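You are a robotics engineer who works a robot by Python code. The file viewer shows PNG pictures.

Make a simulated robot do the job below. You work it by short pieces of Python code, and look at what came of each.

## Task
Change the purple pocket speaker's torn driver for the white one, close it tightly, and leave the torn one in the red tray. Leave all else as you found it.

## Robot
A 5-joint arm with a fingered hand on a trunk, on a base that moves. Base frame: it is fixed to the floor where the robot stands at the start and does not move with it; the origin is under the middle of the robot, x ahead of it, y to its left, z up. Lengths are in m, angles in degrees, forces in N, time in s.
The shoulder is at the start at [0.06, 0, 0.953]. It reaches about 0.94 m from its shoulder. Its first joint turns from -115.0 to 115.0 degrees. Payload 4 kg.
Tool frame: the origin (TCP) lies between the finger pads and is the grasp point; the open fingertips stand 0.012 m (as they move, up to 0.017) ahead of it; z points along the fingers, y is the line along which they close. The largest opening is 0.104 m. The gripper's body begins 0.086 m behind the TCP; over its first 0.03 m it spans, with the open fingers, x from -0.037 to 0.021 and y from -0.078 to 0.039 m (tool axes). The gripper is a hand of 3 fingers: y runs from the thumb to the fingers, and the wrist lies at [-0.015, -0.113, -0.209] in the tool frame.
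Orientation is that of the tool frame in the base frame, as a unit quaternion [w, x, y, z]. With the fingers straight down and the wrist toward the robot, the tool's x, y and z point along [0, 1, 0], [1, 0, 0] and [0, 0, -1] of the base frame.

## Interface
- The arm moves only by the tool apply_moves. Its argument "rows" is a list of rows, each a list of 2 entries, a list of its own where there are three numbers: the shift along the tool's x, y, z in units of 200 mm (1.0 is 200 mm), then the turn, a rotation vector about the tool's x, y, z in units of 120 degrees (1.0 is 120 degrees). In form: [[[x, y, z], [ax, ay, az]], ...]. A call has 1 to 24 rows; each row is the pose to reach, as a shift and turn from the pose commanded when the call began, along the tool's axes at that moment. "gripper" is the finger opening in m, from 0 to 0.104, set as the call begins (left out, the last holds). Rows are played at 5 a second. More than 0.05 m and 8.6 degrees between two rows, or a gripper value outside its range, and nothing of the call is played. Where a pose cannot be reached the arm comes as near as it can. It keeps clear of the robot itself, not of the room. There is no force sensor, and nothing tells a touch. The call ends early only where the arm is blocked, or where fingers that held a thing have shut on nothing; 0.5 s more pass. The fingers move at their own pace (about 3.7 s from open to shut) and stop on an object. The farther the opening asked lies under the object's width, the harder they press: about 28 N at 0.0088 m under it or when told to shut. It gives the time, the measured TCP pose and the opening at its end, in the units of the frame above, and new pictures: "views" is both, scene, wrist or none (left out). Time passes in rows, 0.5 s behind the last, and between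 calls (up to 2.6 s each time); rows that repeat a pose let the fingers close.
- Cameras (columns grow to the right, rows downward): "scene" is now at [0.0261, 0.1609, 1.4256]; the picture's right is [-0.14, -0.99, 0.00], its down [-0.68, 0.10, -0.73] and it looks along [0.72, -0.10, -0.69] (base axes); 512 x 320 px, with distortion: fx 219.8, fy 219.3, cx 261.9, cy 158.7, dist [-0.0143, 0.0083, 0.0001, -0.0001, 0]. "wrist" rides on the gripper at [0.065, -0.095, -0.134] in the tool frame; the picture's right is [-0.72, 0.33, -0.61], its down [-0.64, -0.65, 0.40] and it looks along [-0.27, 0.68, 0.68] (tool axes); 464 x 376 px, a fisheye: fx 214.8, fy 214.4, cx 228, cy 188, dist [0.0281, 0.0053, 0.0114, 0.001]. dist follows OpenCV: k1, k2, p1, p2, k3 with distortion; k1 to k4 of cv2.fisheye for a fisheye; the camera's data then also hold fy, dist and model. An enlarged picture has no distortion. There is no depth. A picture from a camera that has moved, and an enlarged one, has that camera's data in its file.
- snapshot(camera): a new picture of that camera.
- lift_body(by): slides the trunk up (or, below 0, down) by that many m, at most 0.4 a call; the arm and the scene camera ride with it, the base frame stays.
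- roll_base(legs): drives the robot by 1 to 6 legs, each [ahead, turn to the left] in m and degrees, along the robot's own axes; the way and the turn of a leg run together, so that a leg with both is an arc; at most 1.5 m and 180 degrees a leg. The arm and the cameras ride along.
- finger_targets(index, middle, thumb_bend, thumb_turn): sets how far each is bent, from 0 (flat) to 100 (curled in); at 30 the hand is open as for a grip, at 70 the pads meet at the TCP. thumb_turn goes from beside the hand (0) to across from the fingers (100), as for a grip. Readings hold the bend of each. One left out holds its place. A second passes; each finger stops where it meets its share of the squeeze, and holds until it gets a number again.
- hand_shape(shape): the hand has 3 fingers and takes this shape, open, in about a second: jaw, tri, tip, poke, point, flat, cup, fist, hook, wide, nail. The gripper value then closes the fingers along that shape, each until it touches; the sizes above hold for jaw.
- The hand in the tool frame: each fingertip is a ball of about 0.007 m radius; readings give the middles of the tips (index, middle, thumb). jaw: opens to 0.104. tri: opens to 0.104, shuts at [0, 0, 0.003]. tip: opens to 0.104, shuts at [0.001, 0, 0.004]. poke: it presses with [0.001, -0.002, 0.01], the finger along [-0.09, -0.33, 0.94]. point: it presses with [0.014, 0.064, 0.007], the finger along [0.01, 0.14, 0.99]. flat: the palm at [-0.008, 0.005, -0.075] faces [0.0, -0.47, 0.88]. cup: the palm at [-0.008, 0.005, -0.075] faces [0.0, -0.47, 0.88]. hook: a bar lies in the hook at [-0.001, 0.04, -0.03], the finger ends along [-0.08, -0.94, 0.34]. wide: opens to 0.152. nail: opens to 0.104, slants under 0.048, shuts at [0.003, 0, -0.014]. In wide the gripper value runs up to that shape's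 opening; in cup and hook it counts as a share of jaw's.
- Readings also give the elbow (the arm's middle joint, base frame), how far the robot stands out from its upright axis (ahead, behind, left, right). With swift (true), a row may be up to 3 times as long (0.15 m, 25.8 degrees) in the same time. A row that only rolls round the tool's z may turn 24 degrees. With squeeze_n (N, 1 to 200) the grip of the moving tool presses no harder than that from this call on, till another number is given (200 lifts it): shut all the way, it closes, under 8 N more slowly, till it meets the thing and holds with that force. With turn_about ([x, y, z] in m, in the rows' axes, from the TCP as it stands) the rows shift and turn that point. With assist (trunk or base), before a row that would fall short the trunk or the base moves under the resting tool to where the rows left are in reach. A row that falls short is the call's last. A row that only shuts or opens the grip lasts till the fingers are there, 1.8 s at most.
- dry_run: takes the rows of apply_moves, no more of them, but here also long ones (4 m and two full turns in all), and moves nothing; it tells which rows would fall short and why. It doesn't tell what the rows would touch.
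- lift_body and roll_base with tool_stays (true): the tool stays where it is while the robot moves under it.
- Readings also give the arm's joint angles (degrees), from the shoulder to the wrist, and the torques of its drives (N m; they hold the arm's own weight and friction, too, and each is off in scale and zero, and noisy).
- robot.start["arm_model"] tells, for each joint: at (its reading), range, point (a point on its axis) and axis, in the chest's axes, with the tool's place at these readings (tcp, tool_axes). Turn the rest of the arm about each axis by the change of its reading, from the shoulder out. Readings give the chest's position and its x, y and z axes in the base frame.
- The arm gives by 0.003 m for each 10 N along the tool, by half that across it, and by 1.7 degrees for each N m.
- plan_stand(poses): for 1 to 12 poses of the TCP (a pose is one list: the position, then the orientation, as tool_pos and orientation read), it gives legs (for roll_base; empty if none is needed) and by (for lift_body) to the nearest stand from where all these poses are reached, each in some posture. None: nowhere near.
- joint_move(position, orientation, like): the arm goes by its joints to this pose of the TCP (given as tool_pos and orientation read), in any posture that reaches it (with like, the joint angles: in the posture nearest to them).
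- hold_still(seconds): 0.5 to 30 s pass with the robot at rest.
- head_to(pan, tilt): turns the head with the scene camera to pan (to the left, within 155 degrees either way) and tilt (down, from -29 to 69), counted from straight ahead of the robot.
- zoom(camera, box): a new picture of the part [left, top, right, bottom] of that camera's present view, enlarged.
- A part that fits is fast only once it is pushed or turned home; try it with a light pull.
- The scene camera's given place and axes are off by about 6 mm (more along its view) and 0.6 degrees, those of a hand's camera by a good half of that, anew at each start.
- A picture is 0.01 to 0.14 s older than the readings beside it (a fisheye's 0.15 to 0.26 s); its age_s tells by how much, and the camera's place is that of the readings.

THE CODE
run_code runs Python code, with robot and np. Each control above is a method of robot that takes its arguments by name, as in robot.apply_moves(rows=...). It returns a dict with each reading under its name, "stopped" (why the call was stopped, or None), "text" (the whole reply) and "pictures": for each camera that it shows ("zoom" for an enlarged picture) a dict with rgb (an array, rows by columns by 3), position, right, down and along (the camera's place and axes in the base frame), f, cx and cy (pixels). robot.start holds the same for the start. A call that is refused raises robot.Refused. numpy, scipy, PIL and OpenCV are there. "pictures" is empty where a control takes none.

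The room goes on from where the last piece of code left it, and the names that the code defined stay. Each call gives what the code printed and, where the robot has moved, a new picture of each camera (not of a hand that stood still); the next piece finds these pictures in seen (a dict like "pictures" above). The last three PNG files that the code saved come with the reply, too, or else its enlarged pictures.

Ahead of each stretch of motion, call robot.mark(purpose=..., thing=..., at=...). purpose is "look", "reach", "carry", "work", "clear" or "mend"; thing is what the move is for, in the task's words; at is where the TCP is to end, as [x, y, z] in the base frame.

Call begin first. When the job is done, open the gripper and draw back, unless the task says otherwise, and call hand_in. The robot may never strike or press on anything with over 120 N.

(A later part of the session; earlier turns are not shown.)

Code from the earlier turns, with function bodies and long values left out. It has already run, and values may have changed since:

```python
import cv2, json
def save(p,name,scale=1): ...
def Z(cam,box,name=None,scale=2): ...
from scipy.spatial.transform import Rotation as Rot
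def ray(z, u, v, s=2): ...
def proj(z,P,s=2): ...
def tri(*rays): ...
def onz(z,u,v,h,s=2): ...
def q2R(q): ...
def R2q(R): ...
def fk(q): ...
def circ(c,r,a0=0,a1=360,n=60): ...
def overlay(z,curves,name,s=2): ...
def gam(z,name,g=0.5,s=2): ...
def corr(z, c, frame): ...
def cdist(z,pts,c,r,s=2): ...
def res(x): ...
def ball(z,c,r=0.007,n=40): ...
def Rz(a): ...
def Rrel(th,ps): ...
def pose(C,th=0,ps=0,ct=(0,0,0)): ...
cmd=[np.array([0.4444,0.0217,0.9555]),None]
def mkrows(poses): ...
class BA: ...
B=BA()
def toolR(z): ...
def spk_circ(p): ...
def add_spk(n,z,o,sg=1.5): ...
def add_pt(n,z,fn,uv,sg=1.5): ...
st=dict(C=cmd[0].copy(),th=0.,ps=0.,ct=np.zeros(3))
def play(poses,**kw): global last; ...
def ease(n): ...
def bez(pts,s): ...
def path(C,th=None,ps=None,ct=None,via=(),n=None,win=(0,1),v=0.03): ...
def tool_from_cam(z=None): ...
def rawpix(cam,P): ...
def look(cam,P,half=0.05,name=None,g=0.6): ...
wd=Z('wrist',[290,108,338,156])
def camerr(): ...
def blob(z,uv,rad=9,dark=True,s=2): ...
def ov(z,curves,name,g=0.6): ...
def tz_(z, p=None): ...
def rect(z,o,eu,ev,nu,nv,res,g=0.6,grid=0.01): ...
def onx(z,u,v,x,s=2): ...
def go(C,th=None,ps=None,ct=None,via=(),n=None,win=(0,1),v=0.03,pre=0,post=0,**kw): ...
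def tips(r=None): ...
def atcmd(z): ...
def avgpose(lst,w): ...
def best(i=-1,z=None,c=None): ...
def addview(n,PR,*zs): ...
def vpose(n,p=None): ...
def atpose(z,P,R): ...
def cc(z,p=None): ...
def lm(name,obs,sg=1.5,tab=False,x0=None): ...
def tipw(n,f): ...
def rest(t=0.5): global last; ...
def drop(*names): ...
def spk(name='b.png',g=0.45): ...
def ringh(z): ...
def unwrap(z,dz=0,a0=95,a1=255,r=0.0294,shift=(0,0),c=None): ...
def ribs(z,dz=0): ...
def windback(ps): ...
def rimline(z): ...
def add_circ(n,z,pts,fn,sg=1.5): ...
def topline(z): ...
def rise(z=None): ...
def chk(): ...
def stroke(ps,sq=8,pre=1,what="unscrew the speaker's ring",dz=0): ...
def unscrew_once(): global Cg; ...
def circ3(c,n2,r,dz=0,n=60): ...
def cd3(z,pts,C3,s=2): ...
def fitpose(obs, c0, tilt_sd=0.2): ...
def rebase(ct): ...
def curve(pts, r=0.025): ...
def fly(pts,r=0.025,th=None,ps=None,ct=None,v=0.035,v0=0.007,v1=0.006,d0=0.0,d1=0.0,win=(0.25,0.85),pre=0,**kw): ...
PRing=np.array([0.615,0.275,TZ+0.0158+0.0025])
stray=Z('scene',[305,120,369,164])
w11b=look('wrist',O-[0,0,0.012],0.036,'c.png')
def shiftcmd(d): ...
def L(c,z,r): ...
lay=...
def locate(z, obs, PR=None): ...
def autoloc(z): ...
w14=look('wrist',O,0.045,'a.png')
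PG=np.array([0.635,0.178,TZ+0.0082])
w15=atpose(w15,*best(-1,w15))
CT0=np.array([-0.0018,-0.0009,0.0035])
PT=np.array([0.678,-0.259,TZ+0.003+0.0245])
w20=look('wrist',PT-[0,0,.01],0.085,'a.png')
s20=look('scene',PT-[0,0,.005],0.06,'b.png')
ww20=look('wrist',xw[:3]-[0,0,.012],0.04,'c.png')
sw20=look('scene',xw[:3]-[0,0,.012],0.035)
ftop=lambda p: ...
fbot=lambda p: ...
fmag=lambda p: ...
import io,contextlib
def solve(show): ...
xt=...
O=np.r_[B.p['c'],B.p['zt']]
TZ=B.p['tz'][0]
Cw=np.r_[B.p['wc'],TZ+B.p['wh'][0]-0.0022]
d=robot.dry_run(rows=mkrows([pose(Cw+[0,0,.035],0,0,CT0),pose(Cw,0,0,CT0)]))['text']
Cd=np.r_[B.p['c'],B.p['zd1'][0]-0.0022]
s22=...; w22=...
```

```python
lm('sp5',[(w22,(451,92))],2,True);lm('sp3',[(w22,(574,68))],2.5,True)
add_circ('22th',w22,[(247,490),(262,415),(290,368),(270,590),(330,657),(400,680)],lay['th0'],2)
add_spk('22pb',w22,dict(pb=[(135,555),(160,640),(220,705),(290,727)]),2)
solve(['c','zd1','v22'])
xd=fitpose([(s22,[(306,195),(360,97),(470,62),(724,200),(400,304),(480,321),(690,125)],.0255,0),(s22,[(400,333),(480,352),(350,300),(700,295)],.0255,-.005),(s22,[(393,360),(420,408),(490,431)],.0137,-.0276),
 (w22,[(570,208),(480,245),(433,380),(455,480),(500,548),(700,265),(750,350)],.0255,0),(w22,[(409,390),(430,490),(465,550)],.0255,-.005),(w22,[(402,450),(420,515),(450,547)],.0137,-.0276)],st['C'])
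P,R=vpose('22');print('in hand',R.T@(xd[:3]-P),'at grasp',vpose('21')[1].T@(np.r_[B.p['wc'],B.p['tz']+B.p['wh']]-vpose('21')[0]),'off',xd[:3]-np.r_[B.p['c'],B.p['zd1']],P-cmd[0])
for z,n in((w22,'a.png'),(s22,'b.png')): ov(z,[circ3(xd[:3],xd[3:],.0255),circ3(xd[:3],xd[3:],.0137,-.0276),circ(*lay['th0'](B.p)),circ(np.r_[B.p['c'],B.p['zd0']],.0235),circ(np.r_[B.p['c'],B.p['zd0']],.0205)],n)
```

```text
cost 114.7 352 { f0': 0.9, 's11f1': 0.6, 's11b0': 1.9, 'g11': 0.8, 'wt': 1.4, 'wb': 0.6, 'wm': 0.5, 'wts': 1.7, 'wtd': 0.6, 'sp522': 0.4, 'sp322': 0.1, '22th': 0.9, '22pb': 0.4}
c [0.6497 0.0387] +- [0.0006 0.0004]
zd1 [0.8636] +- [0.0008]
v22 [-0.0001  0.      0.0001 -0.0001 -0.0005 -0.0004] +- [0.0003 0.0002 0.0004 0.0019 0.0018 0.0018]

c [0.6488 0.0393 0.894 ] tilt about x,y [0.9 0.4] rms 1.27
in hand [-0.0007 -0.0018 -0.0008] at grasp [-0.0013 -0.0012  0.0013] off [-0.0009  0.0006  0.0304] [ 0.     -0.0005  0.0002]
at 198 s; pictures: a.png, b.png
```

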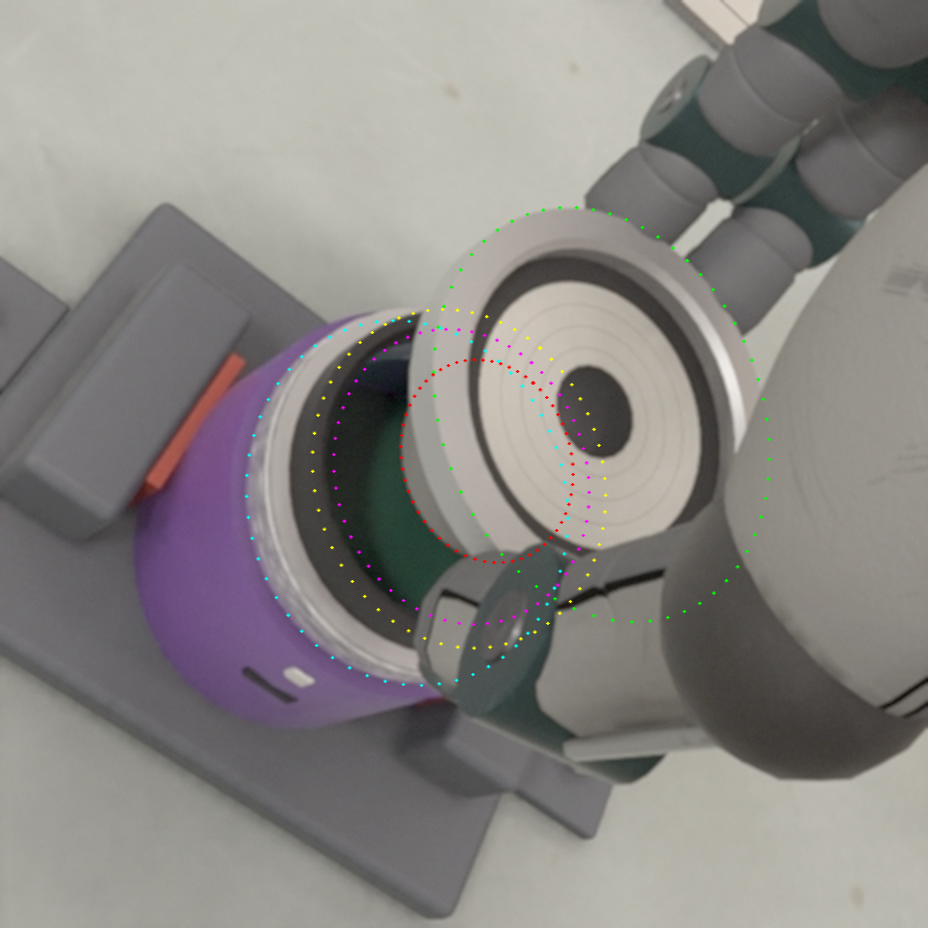

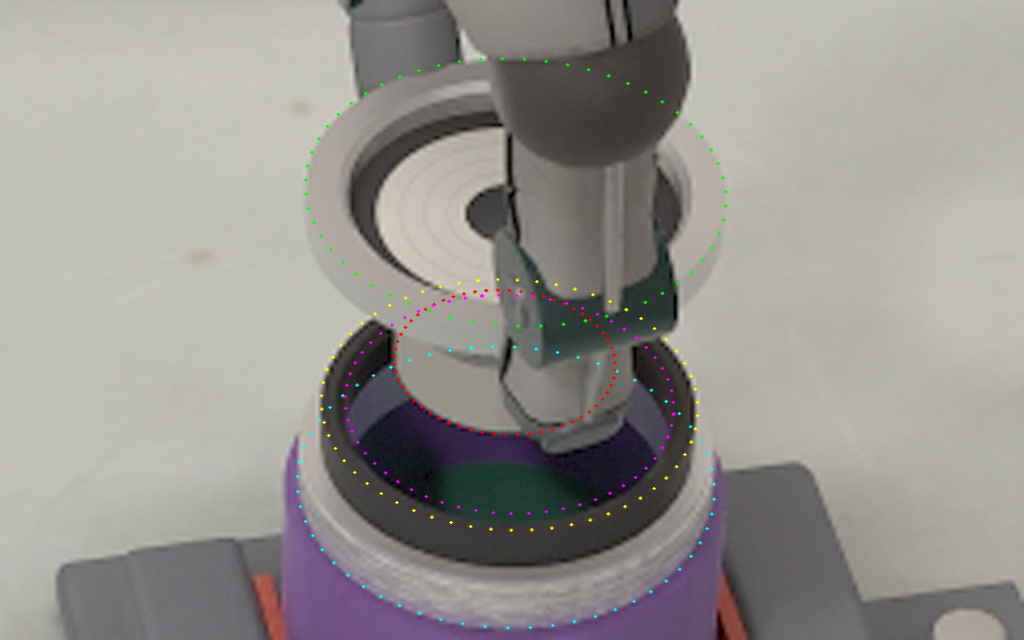

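```python
Cs=st['C']+[0.0003,-0.0004,-0.0298]
robot.mark(purpose='carry',thing="the white driver, into the speaker",at=pose(Cs,0,0,CT0)[0].tolist())
go(Cs,n=7);rest();camerr();print(last['joint torques'])
w23=look('wrist',O-[0,-.005,0.02],0.05);w23=atpose(w23,*best(-1,w23));s23=look('scene',O-[0.005,0,0.02],0.035)
for z,n in((w23,'a.png'),(s23,'b.png')): ov(z,[circ(*lay['d0'](B.p)),circ(np.r_[B.p['cd'],B.p['zd1']],.0255),circ(*lay['th0'](B.p))],n)
```

```text
t 200.2 stop None pos [0.65, 0.0402, 0.8628] err mm [-0.8  0.  -0.4] deg [-0.24 -0.09 -0.  ] gap 0.0431 bend [53.0, 54.0, 53.0, 100.0]
t 200.7 pos [0.65, 0.0402, 0.8629] err mm [-0.8  0.  -0.3] deg [-0.24 -0.09 -0.  ] gap 0.0431 bend [53.0, 54.0, 53.0, 100.0]
cam-cmd mm [-0.44 -1.28 -0.78] deg [-0.03  0.03 -0.07]
[0.21, -13.35, 0.34, -10.14, -0.15, -1.14, 0.06]
at 201 s; pictures: scene, wrist, a.png, b.png
```

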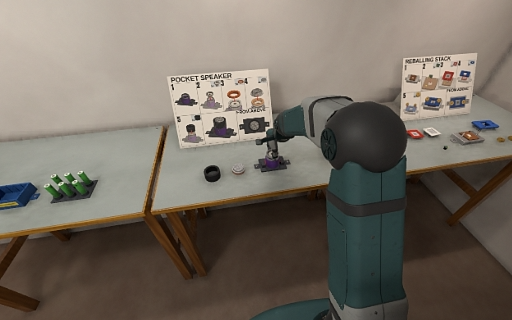

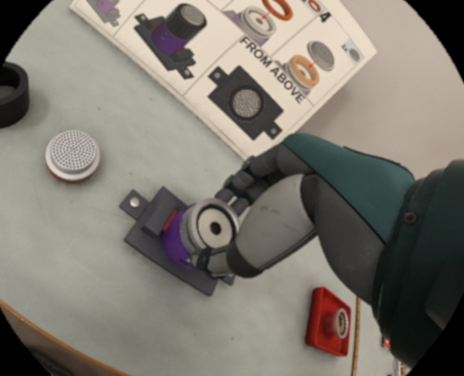

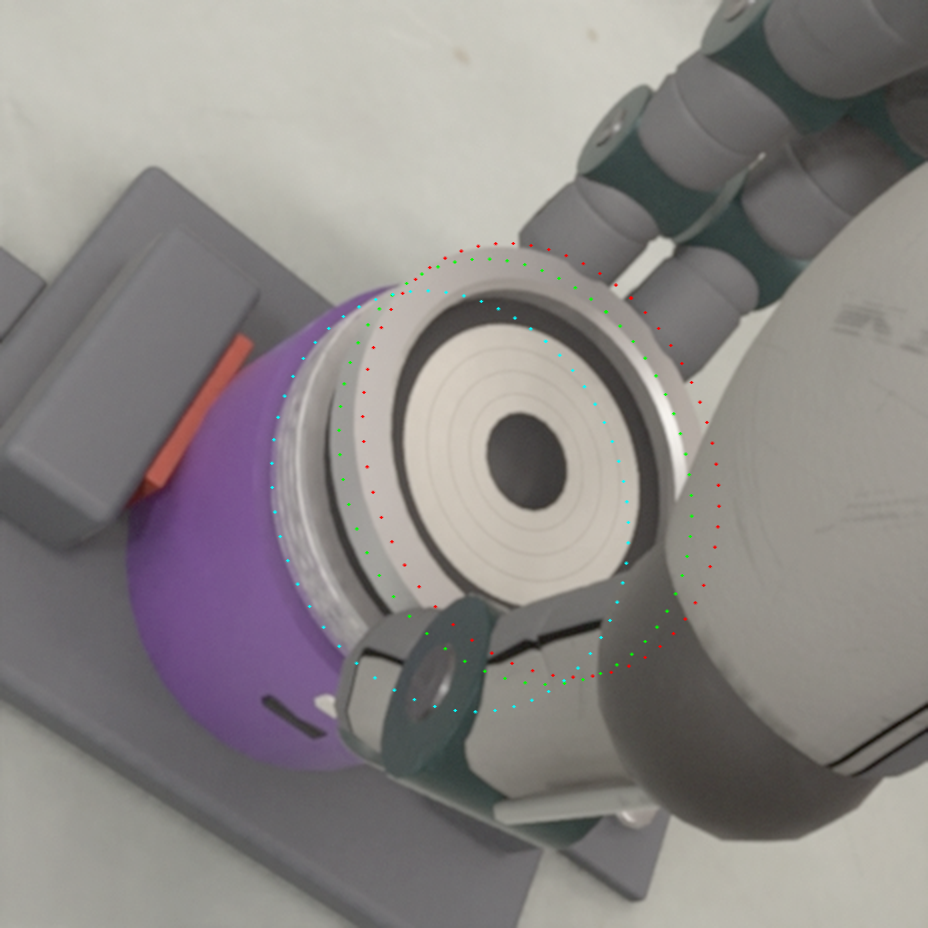

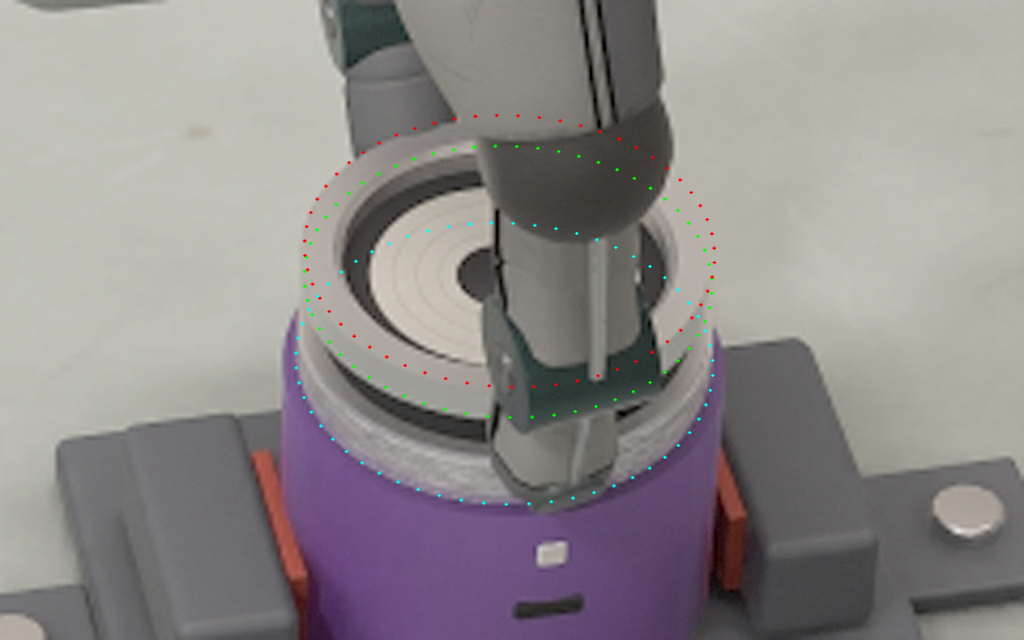

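```python
Cs=st['C']+[0.0003,-0.0004,-0.0008]
robot.mark(purpose='work',thing="seat the white driver",at=pose(Cs,0,0,CT0)[0].tolist())
go(Cs,n=2);print(last['joint torques'])
robot.mark(purpose='clear',thing="the white driver",at=cmd[0].tolist())
play([tuple(cmd)],gripper=0.066);print(last['joint torques']);camerr()
s24=look('scene',O-[0.005,0,0.02],0.035);ov(s24,[circ(*lay['d0'](B.p)),circ(np.r_[B.p['cd'],B.p['zd1']],.0255),circ(*lay['th0'](B.p))],'c.png')
wg24=look('wrist',PG,0.036,'a.png');addview('24',best(-1,wg24),wg24);sg24=look('scene',PG,0.03,'b.png')
w24=look('wrist',O-[0,-.02,0.03],0.065);w24['view']='24'
```

```text
t 201.6 stop None pos [0.6512, 0.0411, 0.8636] err mm [0.1 1.3 1.2] deg [-0.24 -0.09  0.04] gap 0.0431 bend [53.0, 54.0, 53.0, 100.0]
[0.46, -13.44, 0.32, -9.79, -0.12, -1.19, 0.0]
t 202.7 stop None pos [0.6512, 0.041, 0.8637] err mm [0.1 1.2 1.3] deg [-0.24 -0.09  0.04] gap 0.0659 bend [44.0, 44.0, 45.0, 100.0]
[0.29, -13.06, 0.25, -9.67, -0.1, -1.01, 0.07]
cam-cmd mm [ 0.02 -1.11  0.81] deg [-0.09  0.   -0.03]
at 203 s; pictures: scene, wrist, c.png, a.png, b.png
```

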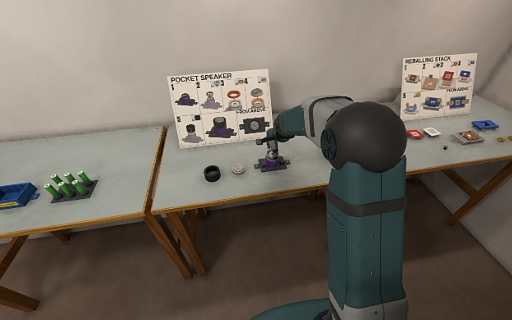

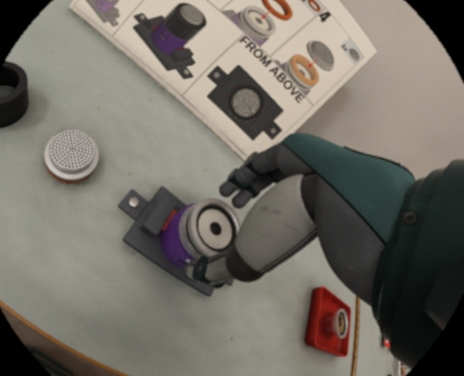

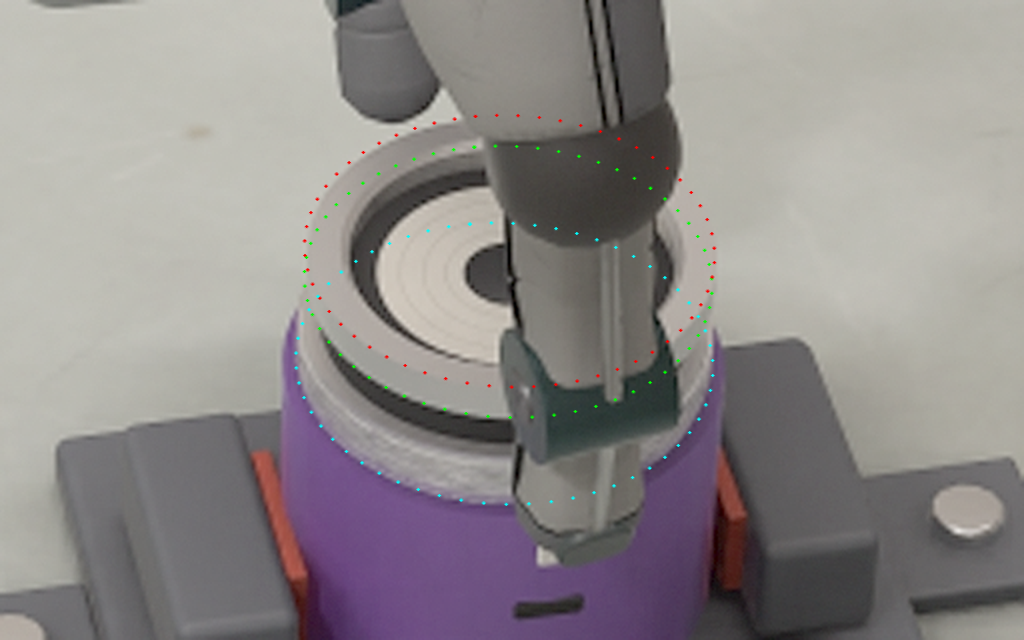

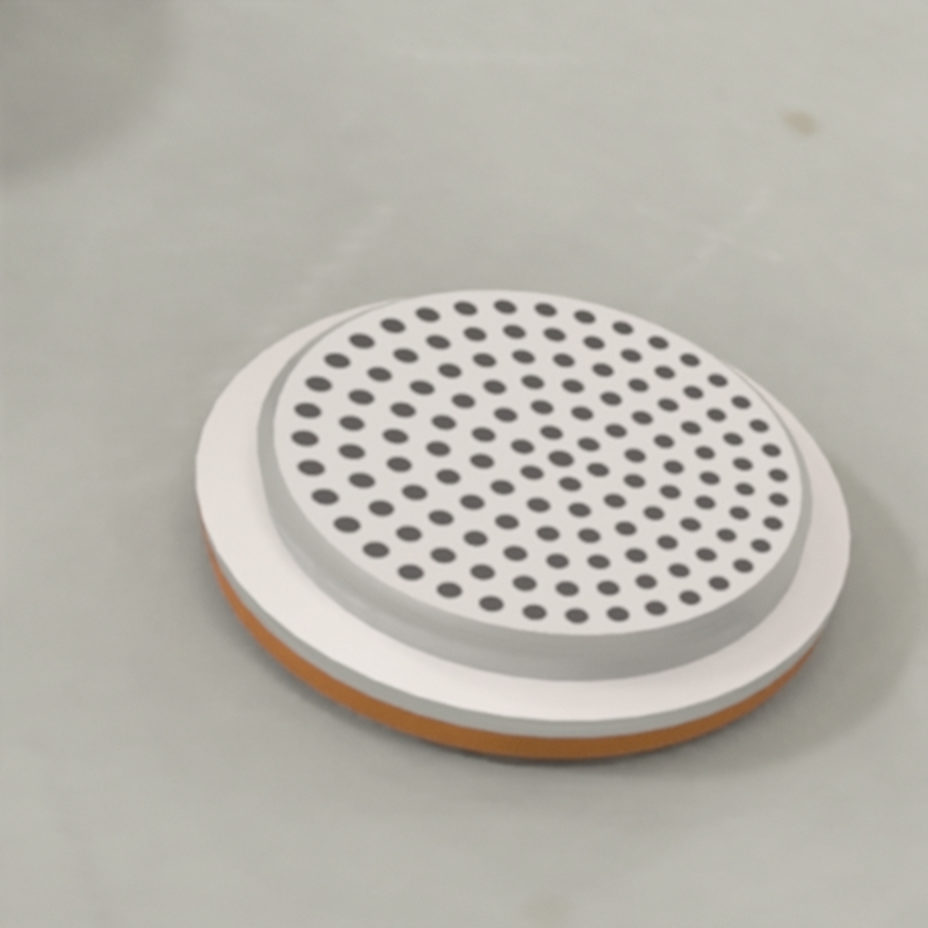

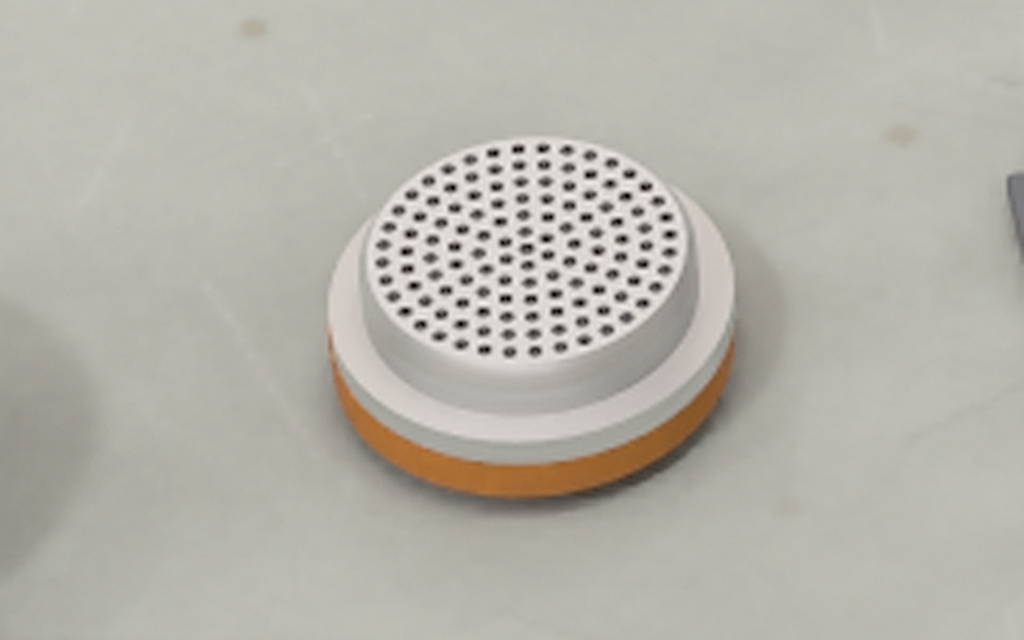

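```python
lm('sp6',[(wg24,(800,122)),(sg24,(253,28))],2.5,True);lm('sp1',[(sg24,(902,135))],2.5,True)
for k in('sp1','sp5'):
    X=np.r_[B.p[k],B.p['tz']];uv=blob(w24,proj(cc(w24),X)[0],16);lm(k,[(w24,uv)],2,True)
B.add('gt',[0.635,0.178,0.802])
G=lambda dz,r=.0255:(lambda p:(p['gt']+[0,0,dz],r))
add_circ('ga',wg24,[(225,595),(300,680),(420,738),(560,758),(700,736),(790,682)],G(0),2);add_circ('gb',wg24,[(300,655),(420,716),(560,737),(700,717)],G(.0058),2);add_circ('gc',wg24,[(196,475),(250,358),(300,636),(420,698),(560,719),(700,699),(850,540)],G(.0098),2.5)
add_circ('gas',sg24,[(400,463),(520,497),(640,471),(350,415),(710,412)],G(0),1.5);add_circ('gbs',sg24,[(400,432),(520,464),(640,438)],G(.0058),1.5);add_circ('gcs',sg24,[(328,310),(735,295),(520,441)],G(.0098),2)
solve(['gt','tz','c','zd1','v24'])
O=np.r_[B.p['c'],B.p['zt']];TZ=B.p['tz'][0]
PG2=np.r_[B.p['gt'][:2],PG[2]]
print(PG2-PG, B.p['gt'][2]+.0058-PG2[2])
if np.linalg.norm(PG2-PG)<0.004:
    robot.mark(purpose='reach',thing="the gasket and grille",at=pose(PG2,0,0,CT0)[0].tolist())
    fly([np.r_[st['C'][:2],0.895],np.r_[PG2[:2],0.885],PG2],r=[(0.022,0.03),(0.06,0.045)],v=0.03,v1=0.004,d1=0.004);rest();camerr();print(last['joint torques'])
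    w25=look('wrist',PG2,0.055);addview('25',best(-1,w25),w25);s25=look('scene',PG2-[0.008,0,0],0.04)
    tp=[tipw('25',f)(B.p) for f in last['fingertips']];print(tp-B.p['gt'])
    for z,n in((w25,'a.png'),(s25,'b.png')): ov(z,[circ(*G(d)(B.p)) for d in(0,.0058)]+[ball(z,t) for t in tp],n)
```

```text
cost 124.4 396 { 322': 0.1, '22th': 0.9, '22pb': 0.5, 'sp624': 0.2, 'sp6s': 0.3, 'sp124': 0.4, 'sp524': 0.3, 'ga': 0.6, 'gb': 0.6, 'gc': 0.6, 'gas': 0.9, 'gbs': 1.1, 'gcs': 0.3}
gt [0.6341 0.1755 0.8034] +- [0.0007 0.0004 0.0008]
tz [0.8001] +- [0.0008]
c [0.6497 0.0388] +- [0.0005 0.0004]
zd1 [0.8635] +- [0.0007]
v24 [ 0.0001 -0.0006 -0.     -0.0009 -0.0003  0.0003] +- [0.0003 0.0003 0.0003 0.0019 0.0019 0.0017]

[-0.0009 -0.0025  0.    ] 0.001569940571224393
t 205.5 stop None pos [0.634, 0.1768, 0.8126] err mm [-0.4 -0.7  1.5] deg [-0.16 -0.02  0.11] gap 0.0659 bend [44.0, 45.0, 45.0, 100.0]
t 206.0 pos [0.634, 0.1768, 0.8125] err mm [-0.4 -0.7  1.4] deg [-0.07 -0.09  0.11] gap 0.0659 bend [44.0, 45.0, 45.0, 100.0]
cam-cmd mm [-1.4  -1.1   1.18] deg [-0.01  0.   -0.03]
[0.22, -13.04, 0.47, -8.0, -0.07, -0.63, 0.04]
[[ 0.0367  0.0176  0.0043]
 [ 0.0416  0.0021  0.0044]
 [-0.0393 -0.0089  0.0052]]
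at 206 s; pictures: scene, wrist, a.png, b.png
```

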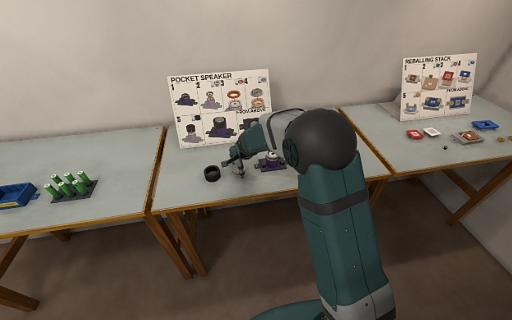

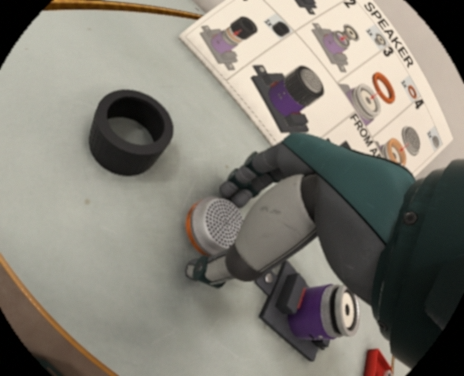

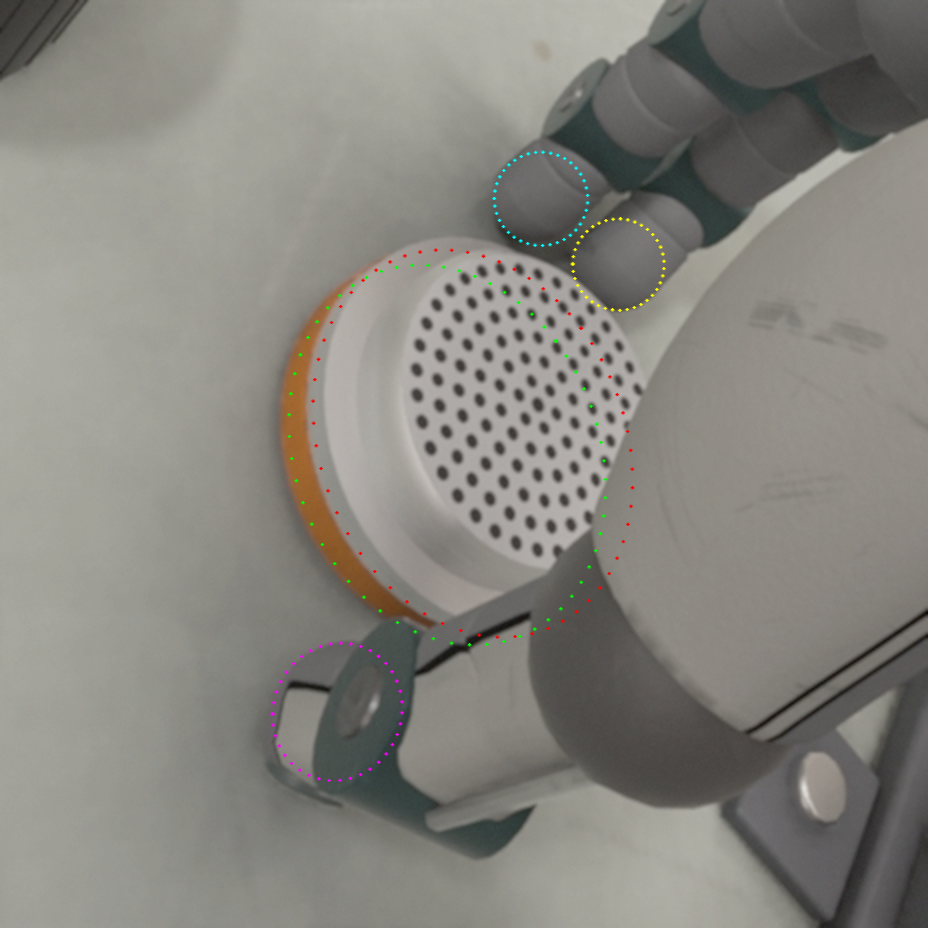

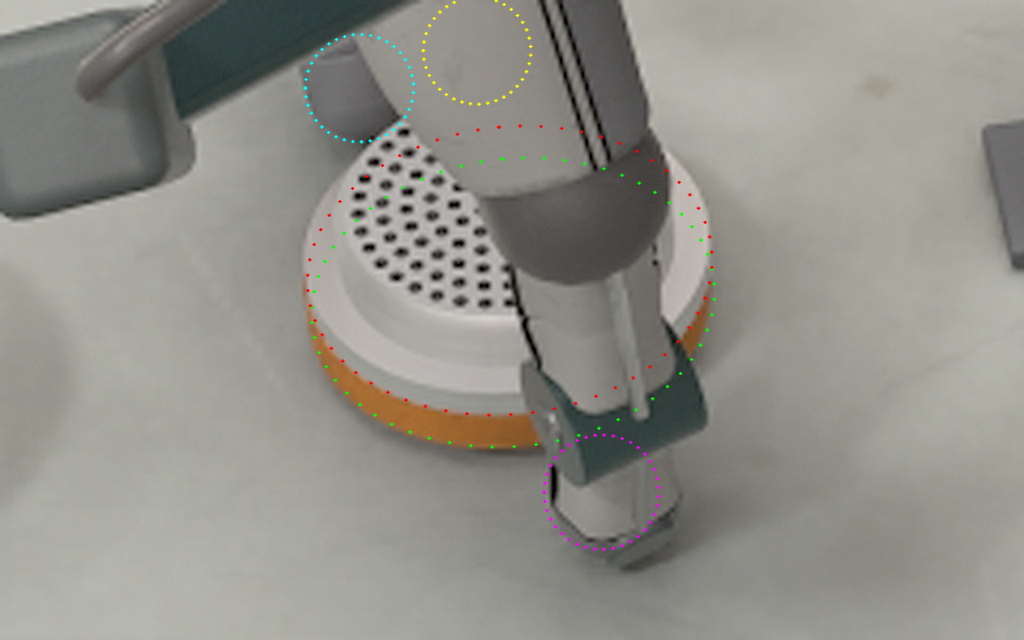

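```python
wring=look('wrist',PRing,0.05);wring['view']='25';wk25=look('wrist',O-[0,-.01,0.03],0.055);wk25['view']='25'
C=st['C']+[0.0002,0.0008,0.0009]
robot.mark(purpose='reach',thing="the gasket and grille",at=pose(C,0,0,CT0)[0].tolist())
go(C,n=1,post=1,gripper=0.0,squeeze_n=4)
if last['finger_gap']>0.047: rest(0.7)
print(last['fingertips'],last['joint torques'])
look('wrist',C,0.05,'c.png')
Ck=np.r_[B.p['c'],B.p['zd1'][0]+0.0053]
if 0.041<last['finger_gap']<0.0475:
    robot.mark(purpose='carry',thing="the gasket and grille, onto the white driver",at=pose(Ck,0,0,CT0)[0].tolist())
    fly([np.r_[C[:2],0.885],np.r_[Ck[:2],0.90],Ck+[0,0,0.008]],r=[(0.05,0.06),(0.04,0.018)],v=0.03,v0=0.005,v1=0.005);rest();camerr()
    w26=look('wrist',O-[0,-.005,0.01],0.05,'a.png');addview('26',best(-1,w26),w26);s26=look('scene',O-[0.003,0,0.010],0.036,'b.png')
```

```text
t 206.9 stop None pos [0.6343, 0.1791, 0.8135] err mm [-0.3  0.8  1.5] deg [0.   0.   0.04] gap 0.0514 bend [50.0, 50.0, 50.0, 100.0]
t 207.7 pos [0.6342, 0.1792, 0.8133] err mm [-0.4  0.9  1.3] deg [-0.02  0.16  0.04] gap 0.0461 bend [53.0, 53.0, 51.0, 100.0]
[[0.0058, 0.0303, 0.0037], [-0.0112, 0.0295, 0.0034], [-0.0002, -0.0308, 0.0028]] [0.07, -13.85, 0.4, -9.33, -0.11, -0.76, 0.02]
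t 210.2 stop None pos [0.6506, 0.0396, 0.8819] err mm [ 0.1 -1.1  1.6] deg [-0.08  0.08 -0.05] gap 0.0448 bend [53.0, 53.0, 52.0, 100.0]
t 210.7 pos [0.6508, 0.0398, 0.8816] err mm [ 0.3 -0.9  1.3] deg [-0.08  0.08 -0.05] gap 0.0447 bend [53.0, 53.0, 53.0, 100.0]
cam-cmd mm [-0.47 -0.43 -0.23] deg [-0.06 -0.   -0.01]
at 211 s; pictures: scene, wrist, c.png, a.png, b.png
```

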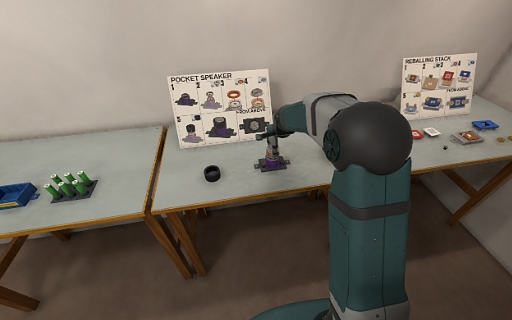

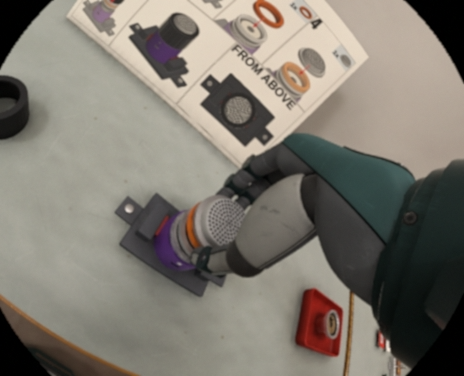

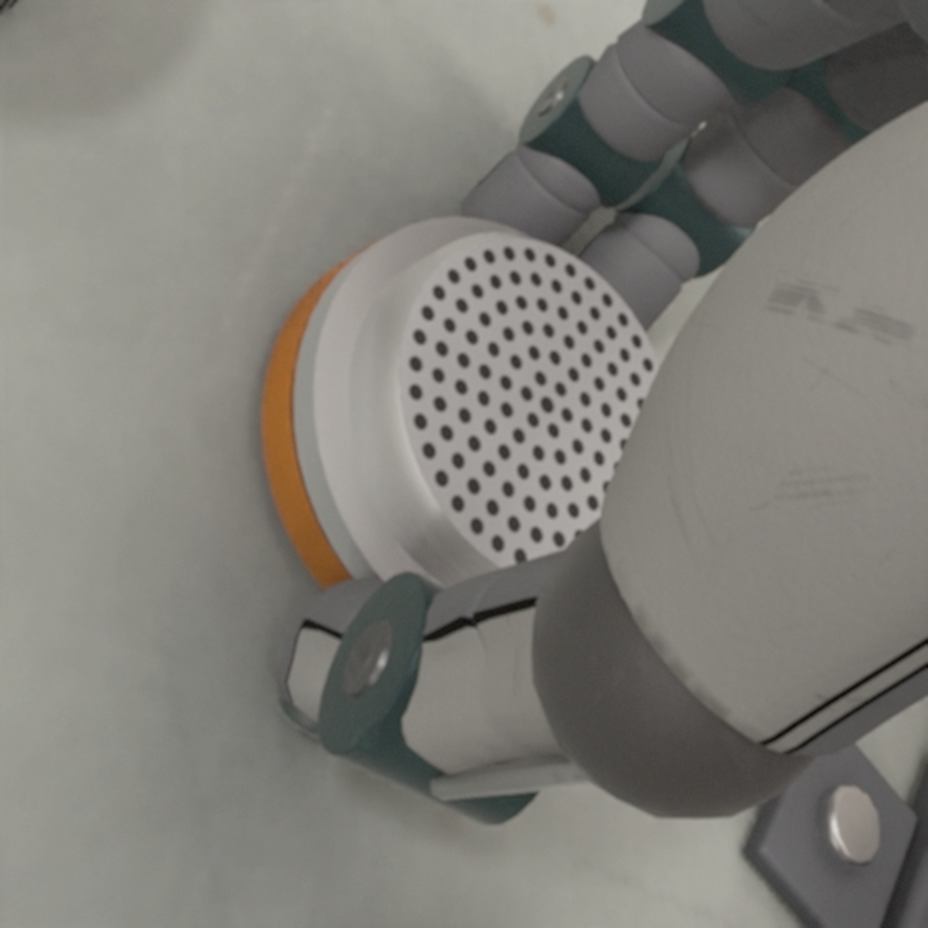

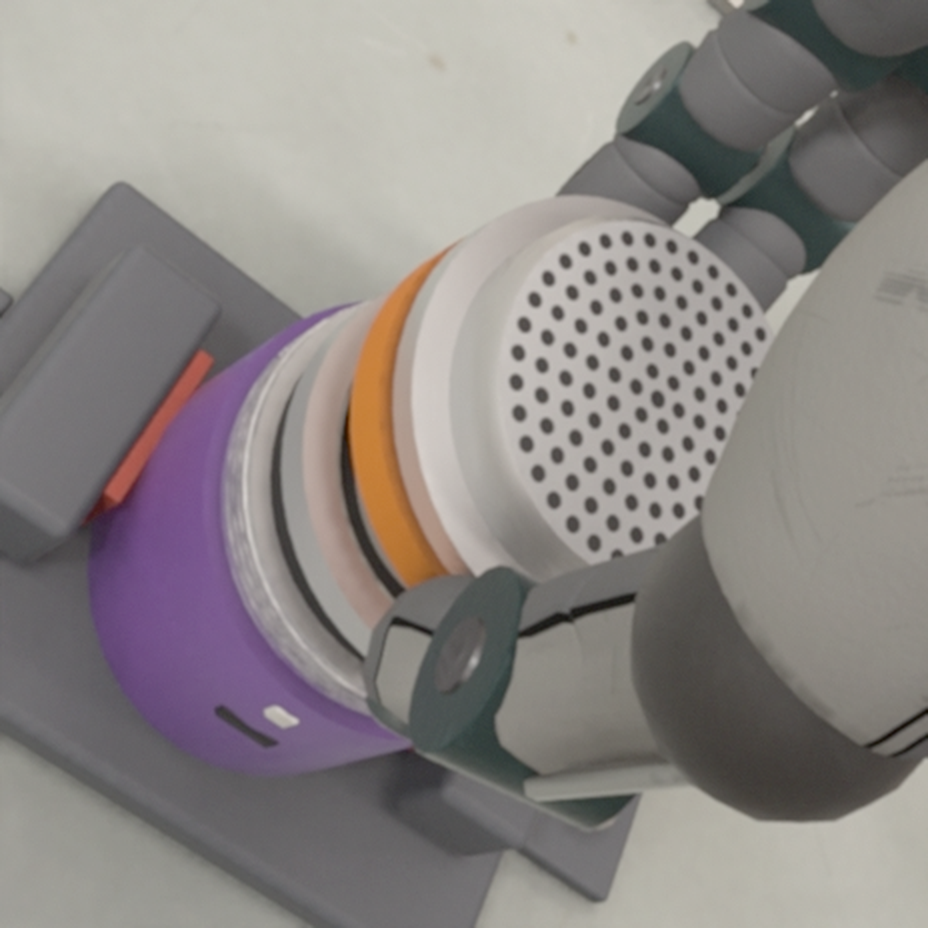

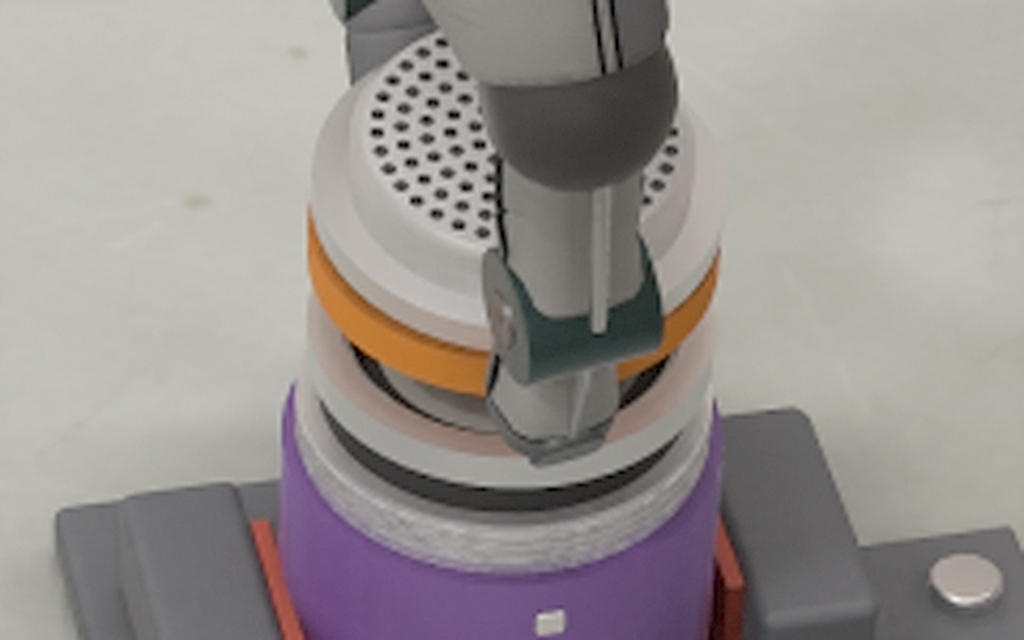

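```python
lm('sp5',[(w26,(436,62))],2,True);lm('sp3',[(w26,(571,38))],2.5,True)
add_circ('26th',w26,[(222,490),(240,385),(282,346),(245,600),(310,678)],lay['th0'],2)
add_spk('26pb',w26,dict(pb=[(89,570),(115,675),(180,745),(270,775)]),2)
solve(['c','zd1','v26'])
xd=fitpose([(s26,[(400,461),(480,487),(600,476),(680,428)],.0255,-.005),(s26,[(400,431),(480,456)],.0255,0),(w26,[(280,470),(300,565),(350,640)],.0255,-.005),(w26,[(303,450),(320,540),(365,620)],.0255,0)],np.r_[B.p['c'],B.p['zd1']],0.003)
print('driver off',xd[:3]-np.r_[B.p['c'],B.p['zd1']])
xg=fitpose([(s26,[(340,330),(400,375),(480,395),(640,370),(700,317)],.0255,0),(s26,[(340,281),(400,326),(480,350),(700,283)],.0255,.0058),
 (w26,[(349,420),(365,335),(370,515),(405,585)],.0255,0),(w26,[(391,395),(405,320),(410,500),(445,568)],.0255,.0058)],st['C']-[0,0,.005])
print('gasket off',xg[:3]-np.r_[B.p['c'],B.p['zd1']])
xf=fitpose([(s26,[(311,180),(340,262),(400,304),(470,322),(725,195),(690,113),(350,87)],.0255,0),(w26,[(411,385),(432,280),(490,218),(570,195),(430,490),(475,572)],.0255,0)],st['C']+[0,0,.005])
print('grille off',xf[:3]-np.r_[B.p['c'],B.p['zf1']])
P,R=vpose('26');print('in hand',R.T@(xg[:3]-P),P-cmd[0])
for z,n in((w26,'a.png'),(s26,'b.png')): ov(z,[circ3(xg[:3],xg[3:],.0255),circ3(xg[:3],xg[3:],.0255,.0058),circ3(xf[:3],xf[3:],.0255),circ(*lay['d0'](B.p))],n)
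```

```text
cost 137.1 421 { 6s': 0.3, 'sp124': 0.4, 'sp524': 0.2, 'ga': 0.5, 'gb': 0.7, 'gc': 0.6, 'gas': 0.9, 'gbs': 1.1, 'gcs': 0.3, 'sp526': 0.1, 'sp326': 0.2, '26th': 2.0, '26pb': 0.9}
c [0.6496 0.0389] +- [0.0005 0.0004]
zd1 [0.8634] +- [0.0007]
v26 [ 0.0006 -0.0006  0.0001 -0.0002 -0.0025  0.0002] +- [0.0003 0.0002 0.0004 0.0019 0.002  0.0018]

c [0.649  0.0387 0.8637] tilt about x,y [0. 0.] rms 0.9
driver off [-0.0006 -0.0002  0.0003]
c [0.6511 0.0398 0.8708] tilt about x,y [7.1 2.5] rms 2.91
gasket off [0.0015 0.0009 0.0074]
c [0.6514 0.0381 0.8839] tilt about x,y [ 1.1 -3.9] rms 1.63
grille off [ 0.0018 -0.0008  0.0107]
in hand [0.     0.0001 0.0099] [ 0.0005 -0.0009  0.0004]
at 211 s; pictures: a.png, b.png
```

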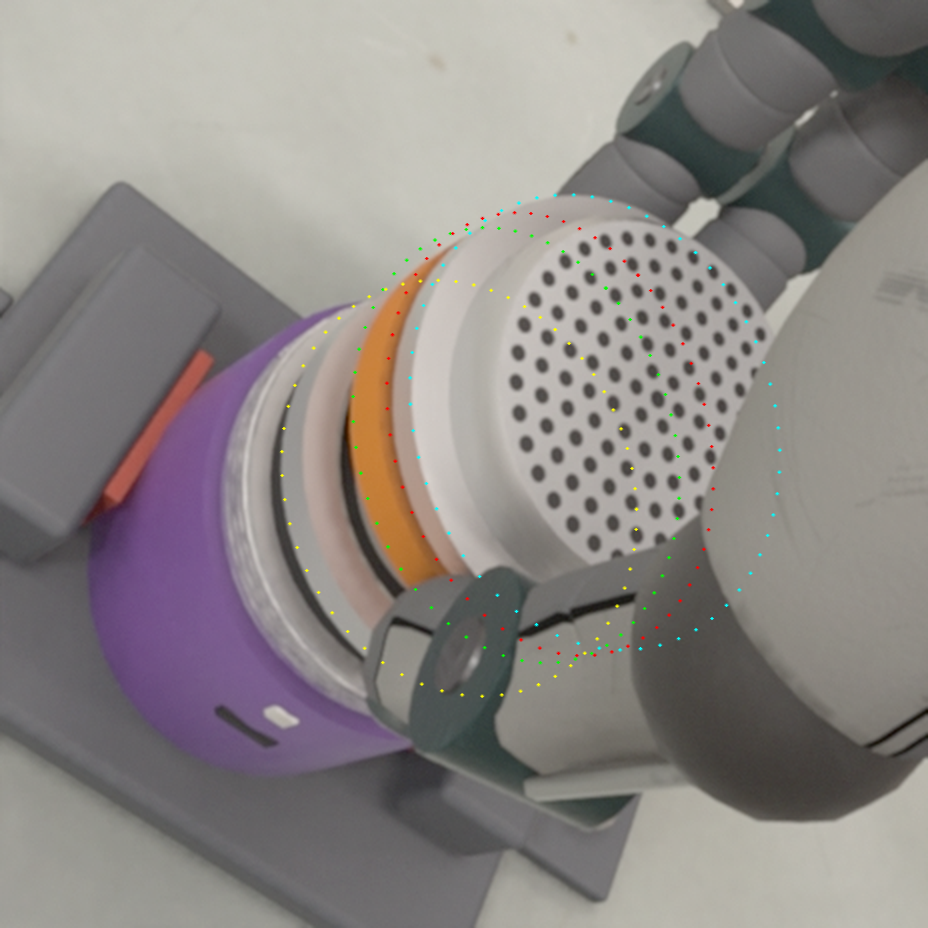

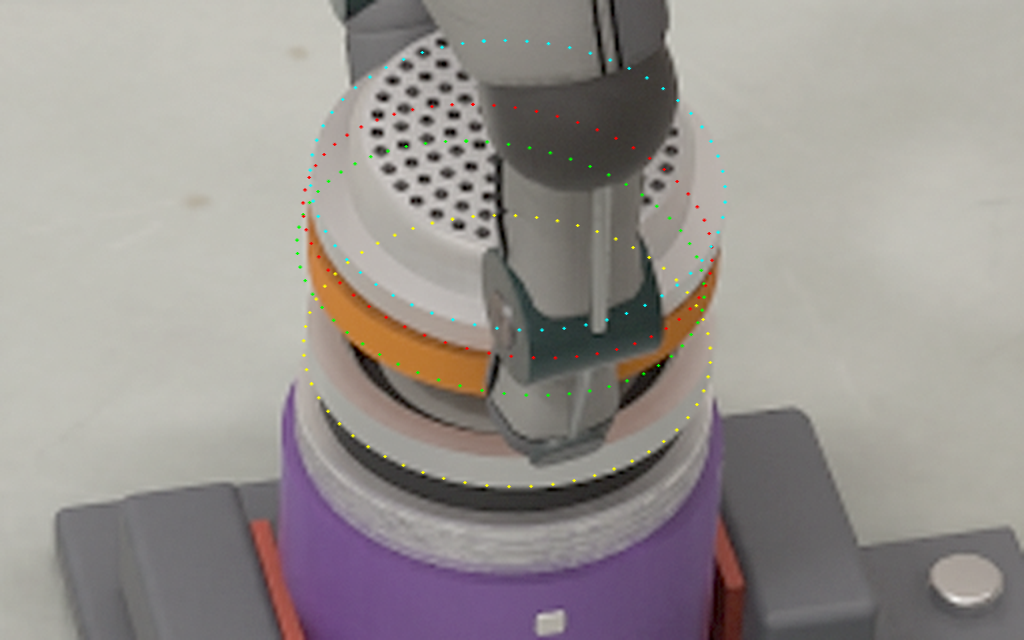

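```python
def inhand(z,uv,zt):
    o,d=ray(tz_(z),*uv);return o+d*(zt-o[2])/d[2]
for z,uv in((w14,(606,379)),(w15,(571,406)),(w25,(538,405)),(w26,(657,399))): print(inhand(z,blob(z,uv,9),-0.009))
gob=[(s26,[(308,250),(318,297),(340,330),(400,375),(480,395),(640,370),(700,317),(719,275)],.0255,0),(w26,[(349,420),(353,380),(365,335),(385,300),(370,515),(405,585)],.0255,0)]
for sdv in(0.003,0.03,0.2):
    xg=fitpose(gob,st['C']-[0,0,.005],sdv);print('gasket off',xg[:3]-xd[:3],R.T@(xg[:3]-P))
# grille holes: outer ring of holes gives its pose
def holes(z,c,r0,r1):
    g=cv2.resize(z['rgb'].astype(np.uint8),None,fx=2,fy=2,interpolation=cv2.INTER_CUBIC).mean(2);bg=cv2.medianBlur(g.astype(np.uint8),31)
    n,lab,stt,cen=cv2.connectedComponentsWithStats(((g<bg*0.6)&(bg>80)).astype(np.uint8));out=[]
    for s_,p in zip(stt[1:],cen[1:]):
        X=onz(cc(z),*p,c[2]);r=np.linalg.norm((X-c)[:2])
        if 30<s_[4]<400 and r0<r<r1: out.append(p)
    return out
cg0=np.r_[B.p['cf'],B.p['zt']+B.p['hg']];h=holes(w11b,cg0,.0168,.0198);RH=np.mean([np.linalg.norm((onz(cc(w11b),*p,cg0[2])-cg0)[:2]) for p in h]);print(len(h),RH)
c1=onz(cc(w26),657,399,0.8905);hw=holes(w26,c1,.0168,.02);hs=holes(s26,c1,.0168,.021);print(len(hw),len(hs))
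xh=fitpose([(w26,hw,RH,0),(s26,hs,RH,0)],c1);Rt=Rot.from_rotvec([xh[3],xh[4],0]).as_matrix();print('grille flange bottom',xh[:3]-Rt[:,2]*.0115-xd[:3])
```

```text
[-0.0038  0.0005 -0.009 ]
[-0.0035 -0.0001 -0.009 ]
[-0.001  -0.0004 -0.009 ]
[-0.0036  0.0013 -0.009 ]
c [0.6505 0.0383 0.8723] tilt about x,y [-0. -0.] rms 0.97
gasket off [ 0.0015 -0.0003  0.0086] [-0.0014 -0.0006  0.0084]
c [0.6507 0.0383 0.8728] tilt about x,y [-1.4 -1.8] rms 0.73
gasket off [ 0.0017 -0.0004  0.0091] [-0.0015 -0.0004  0.0079]
c [0.6508 0.0382 0.873 ] tilt about x,y [-1.9 -2.7] rms 0.62
gasket off [ 0.0018 -0.0004  0.0093] [-0.0015 -0.0003  0.0076]
36 0.017965288486344974
22 20
c [0.6498 0.0379 0.8931] tilt about x,y [ 0.9 -5. ] rms 2.76
grille flange bottom [ 0.0018 -0.0006  0.0179]
at 211 s; pictures: none, as the robot has not moved
```

```python
C=st['C']+[-0.0012,0.0005,-0.0095]
robot.mark(purpose='carry',thing="the gasket and grille, onto the white driver",at=pose(C,0,0,CT0)[0].tolist())
go(C,via=[C+[0,0,0.008]],n=5);rest();camerr();print(last['joint torques'])
def stackov(n1='a.png',n2='b.png'):
    w=look('wrist',O-[0,-.005,0.015],0.048);w=atpose(w,*best(-1,w));s=look('scene',O-[0.003,0,0.014],0.035)
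    for z,n in((w,n1),(s,n2)): ov(z,[circ(np.r_[B.p['c'],B.p[k]],.0255,80,280,40) for k in('zd0','zd1','zg1','zf1')]+[circ(*lay['th0'](B.p),80,280,40)],n)
    return w,s
w27,s27=stackov()
```

```text
t 211.9 stop None pos [0.6499, 0.0405, 0.8717] err mm [ 0.6 -0.7  0.9] deg [ 0.   0.  -0.1] gap 0.0447 bend [53.0, 53.0, 53.0, 100.0]
t 212.4 pos [0.6498, 0.0405, 0.8717] err mm [ 0.5 -0.7  0.9] deg [ 0.   0.  -0.1] gap 0.0446 bend [53.0, 53.0, 53.0, 100.0]
cam-cmd mm [ 0.21 -1.28 -0.04] deg [-0.12  0.04 -0.06]
[0.19, -11.85, 0.12, -8.83, -0.16, -0.47, 0.0]
at 212 s; pictures: scene, wrist, a.png, b.png
```

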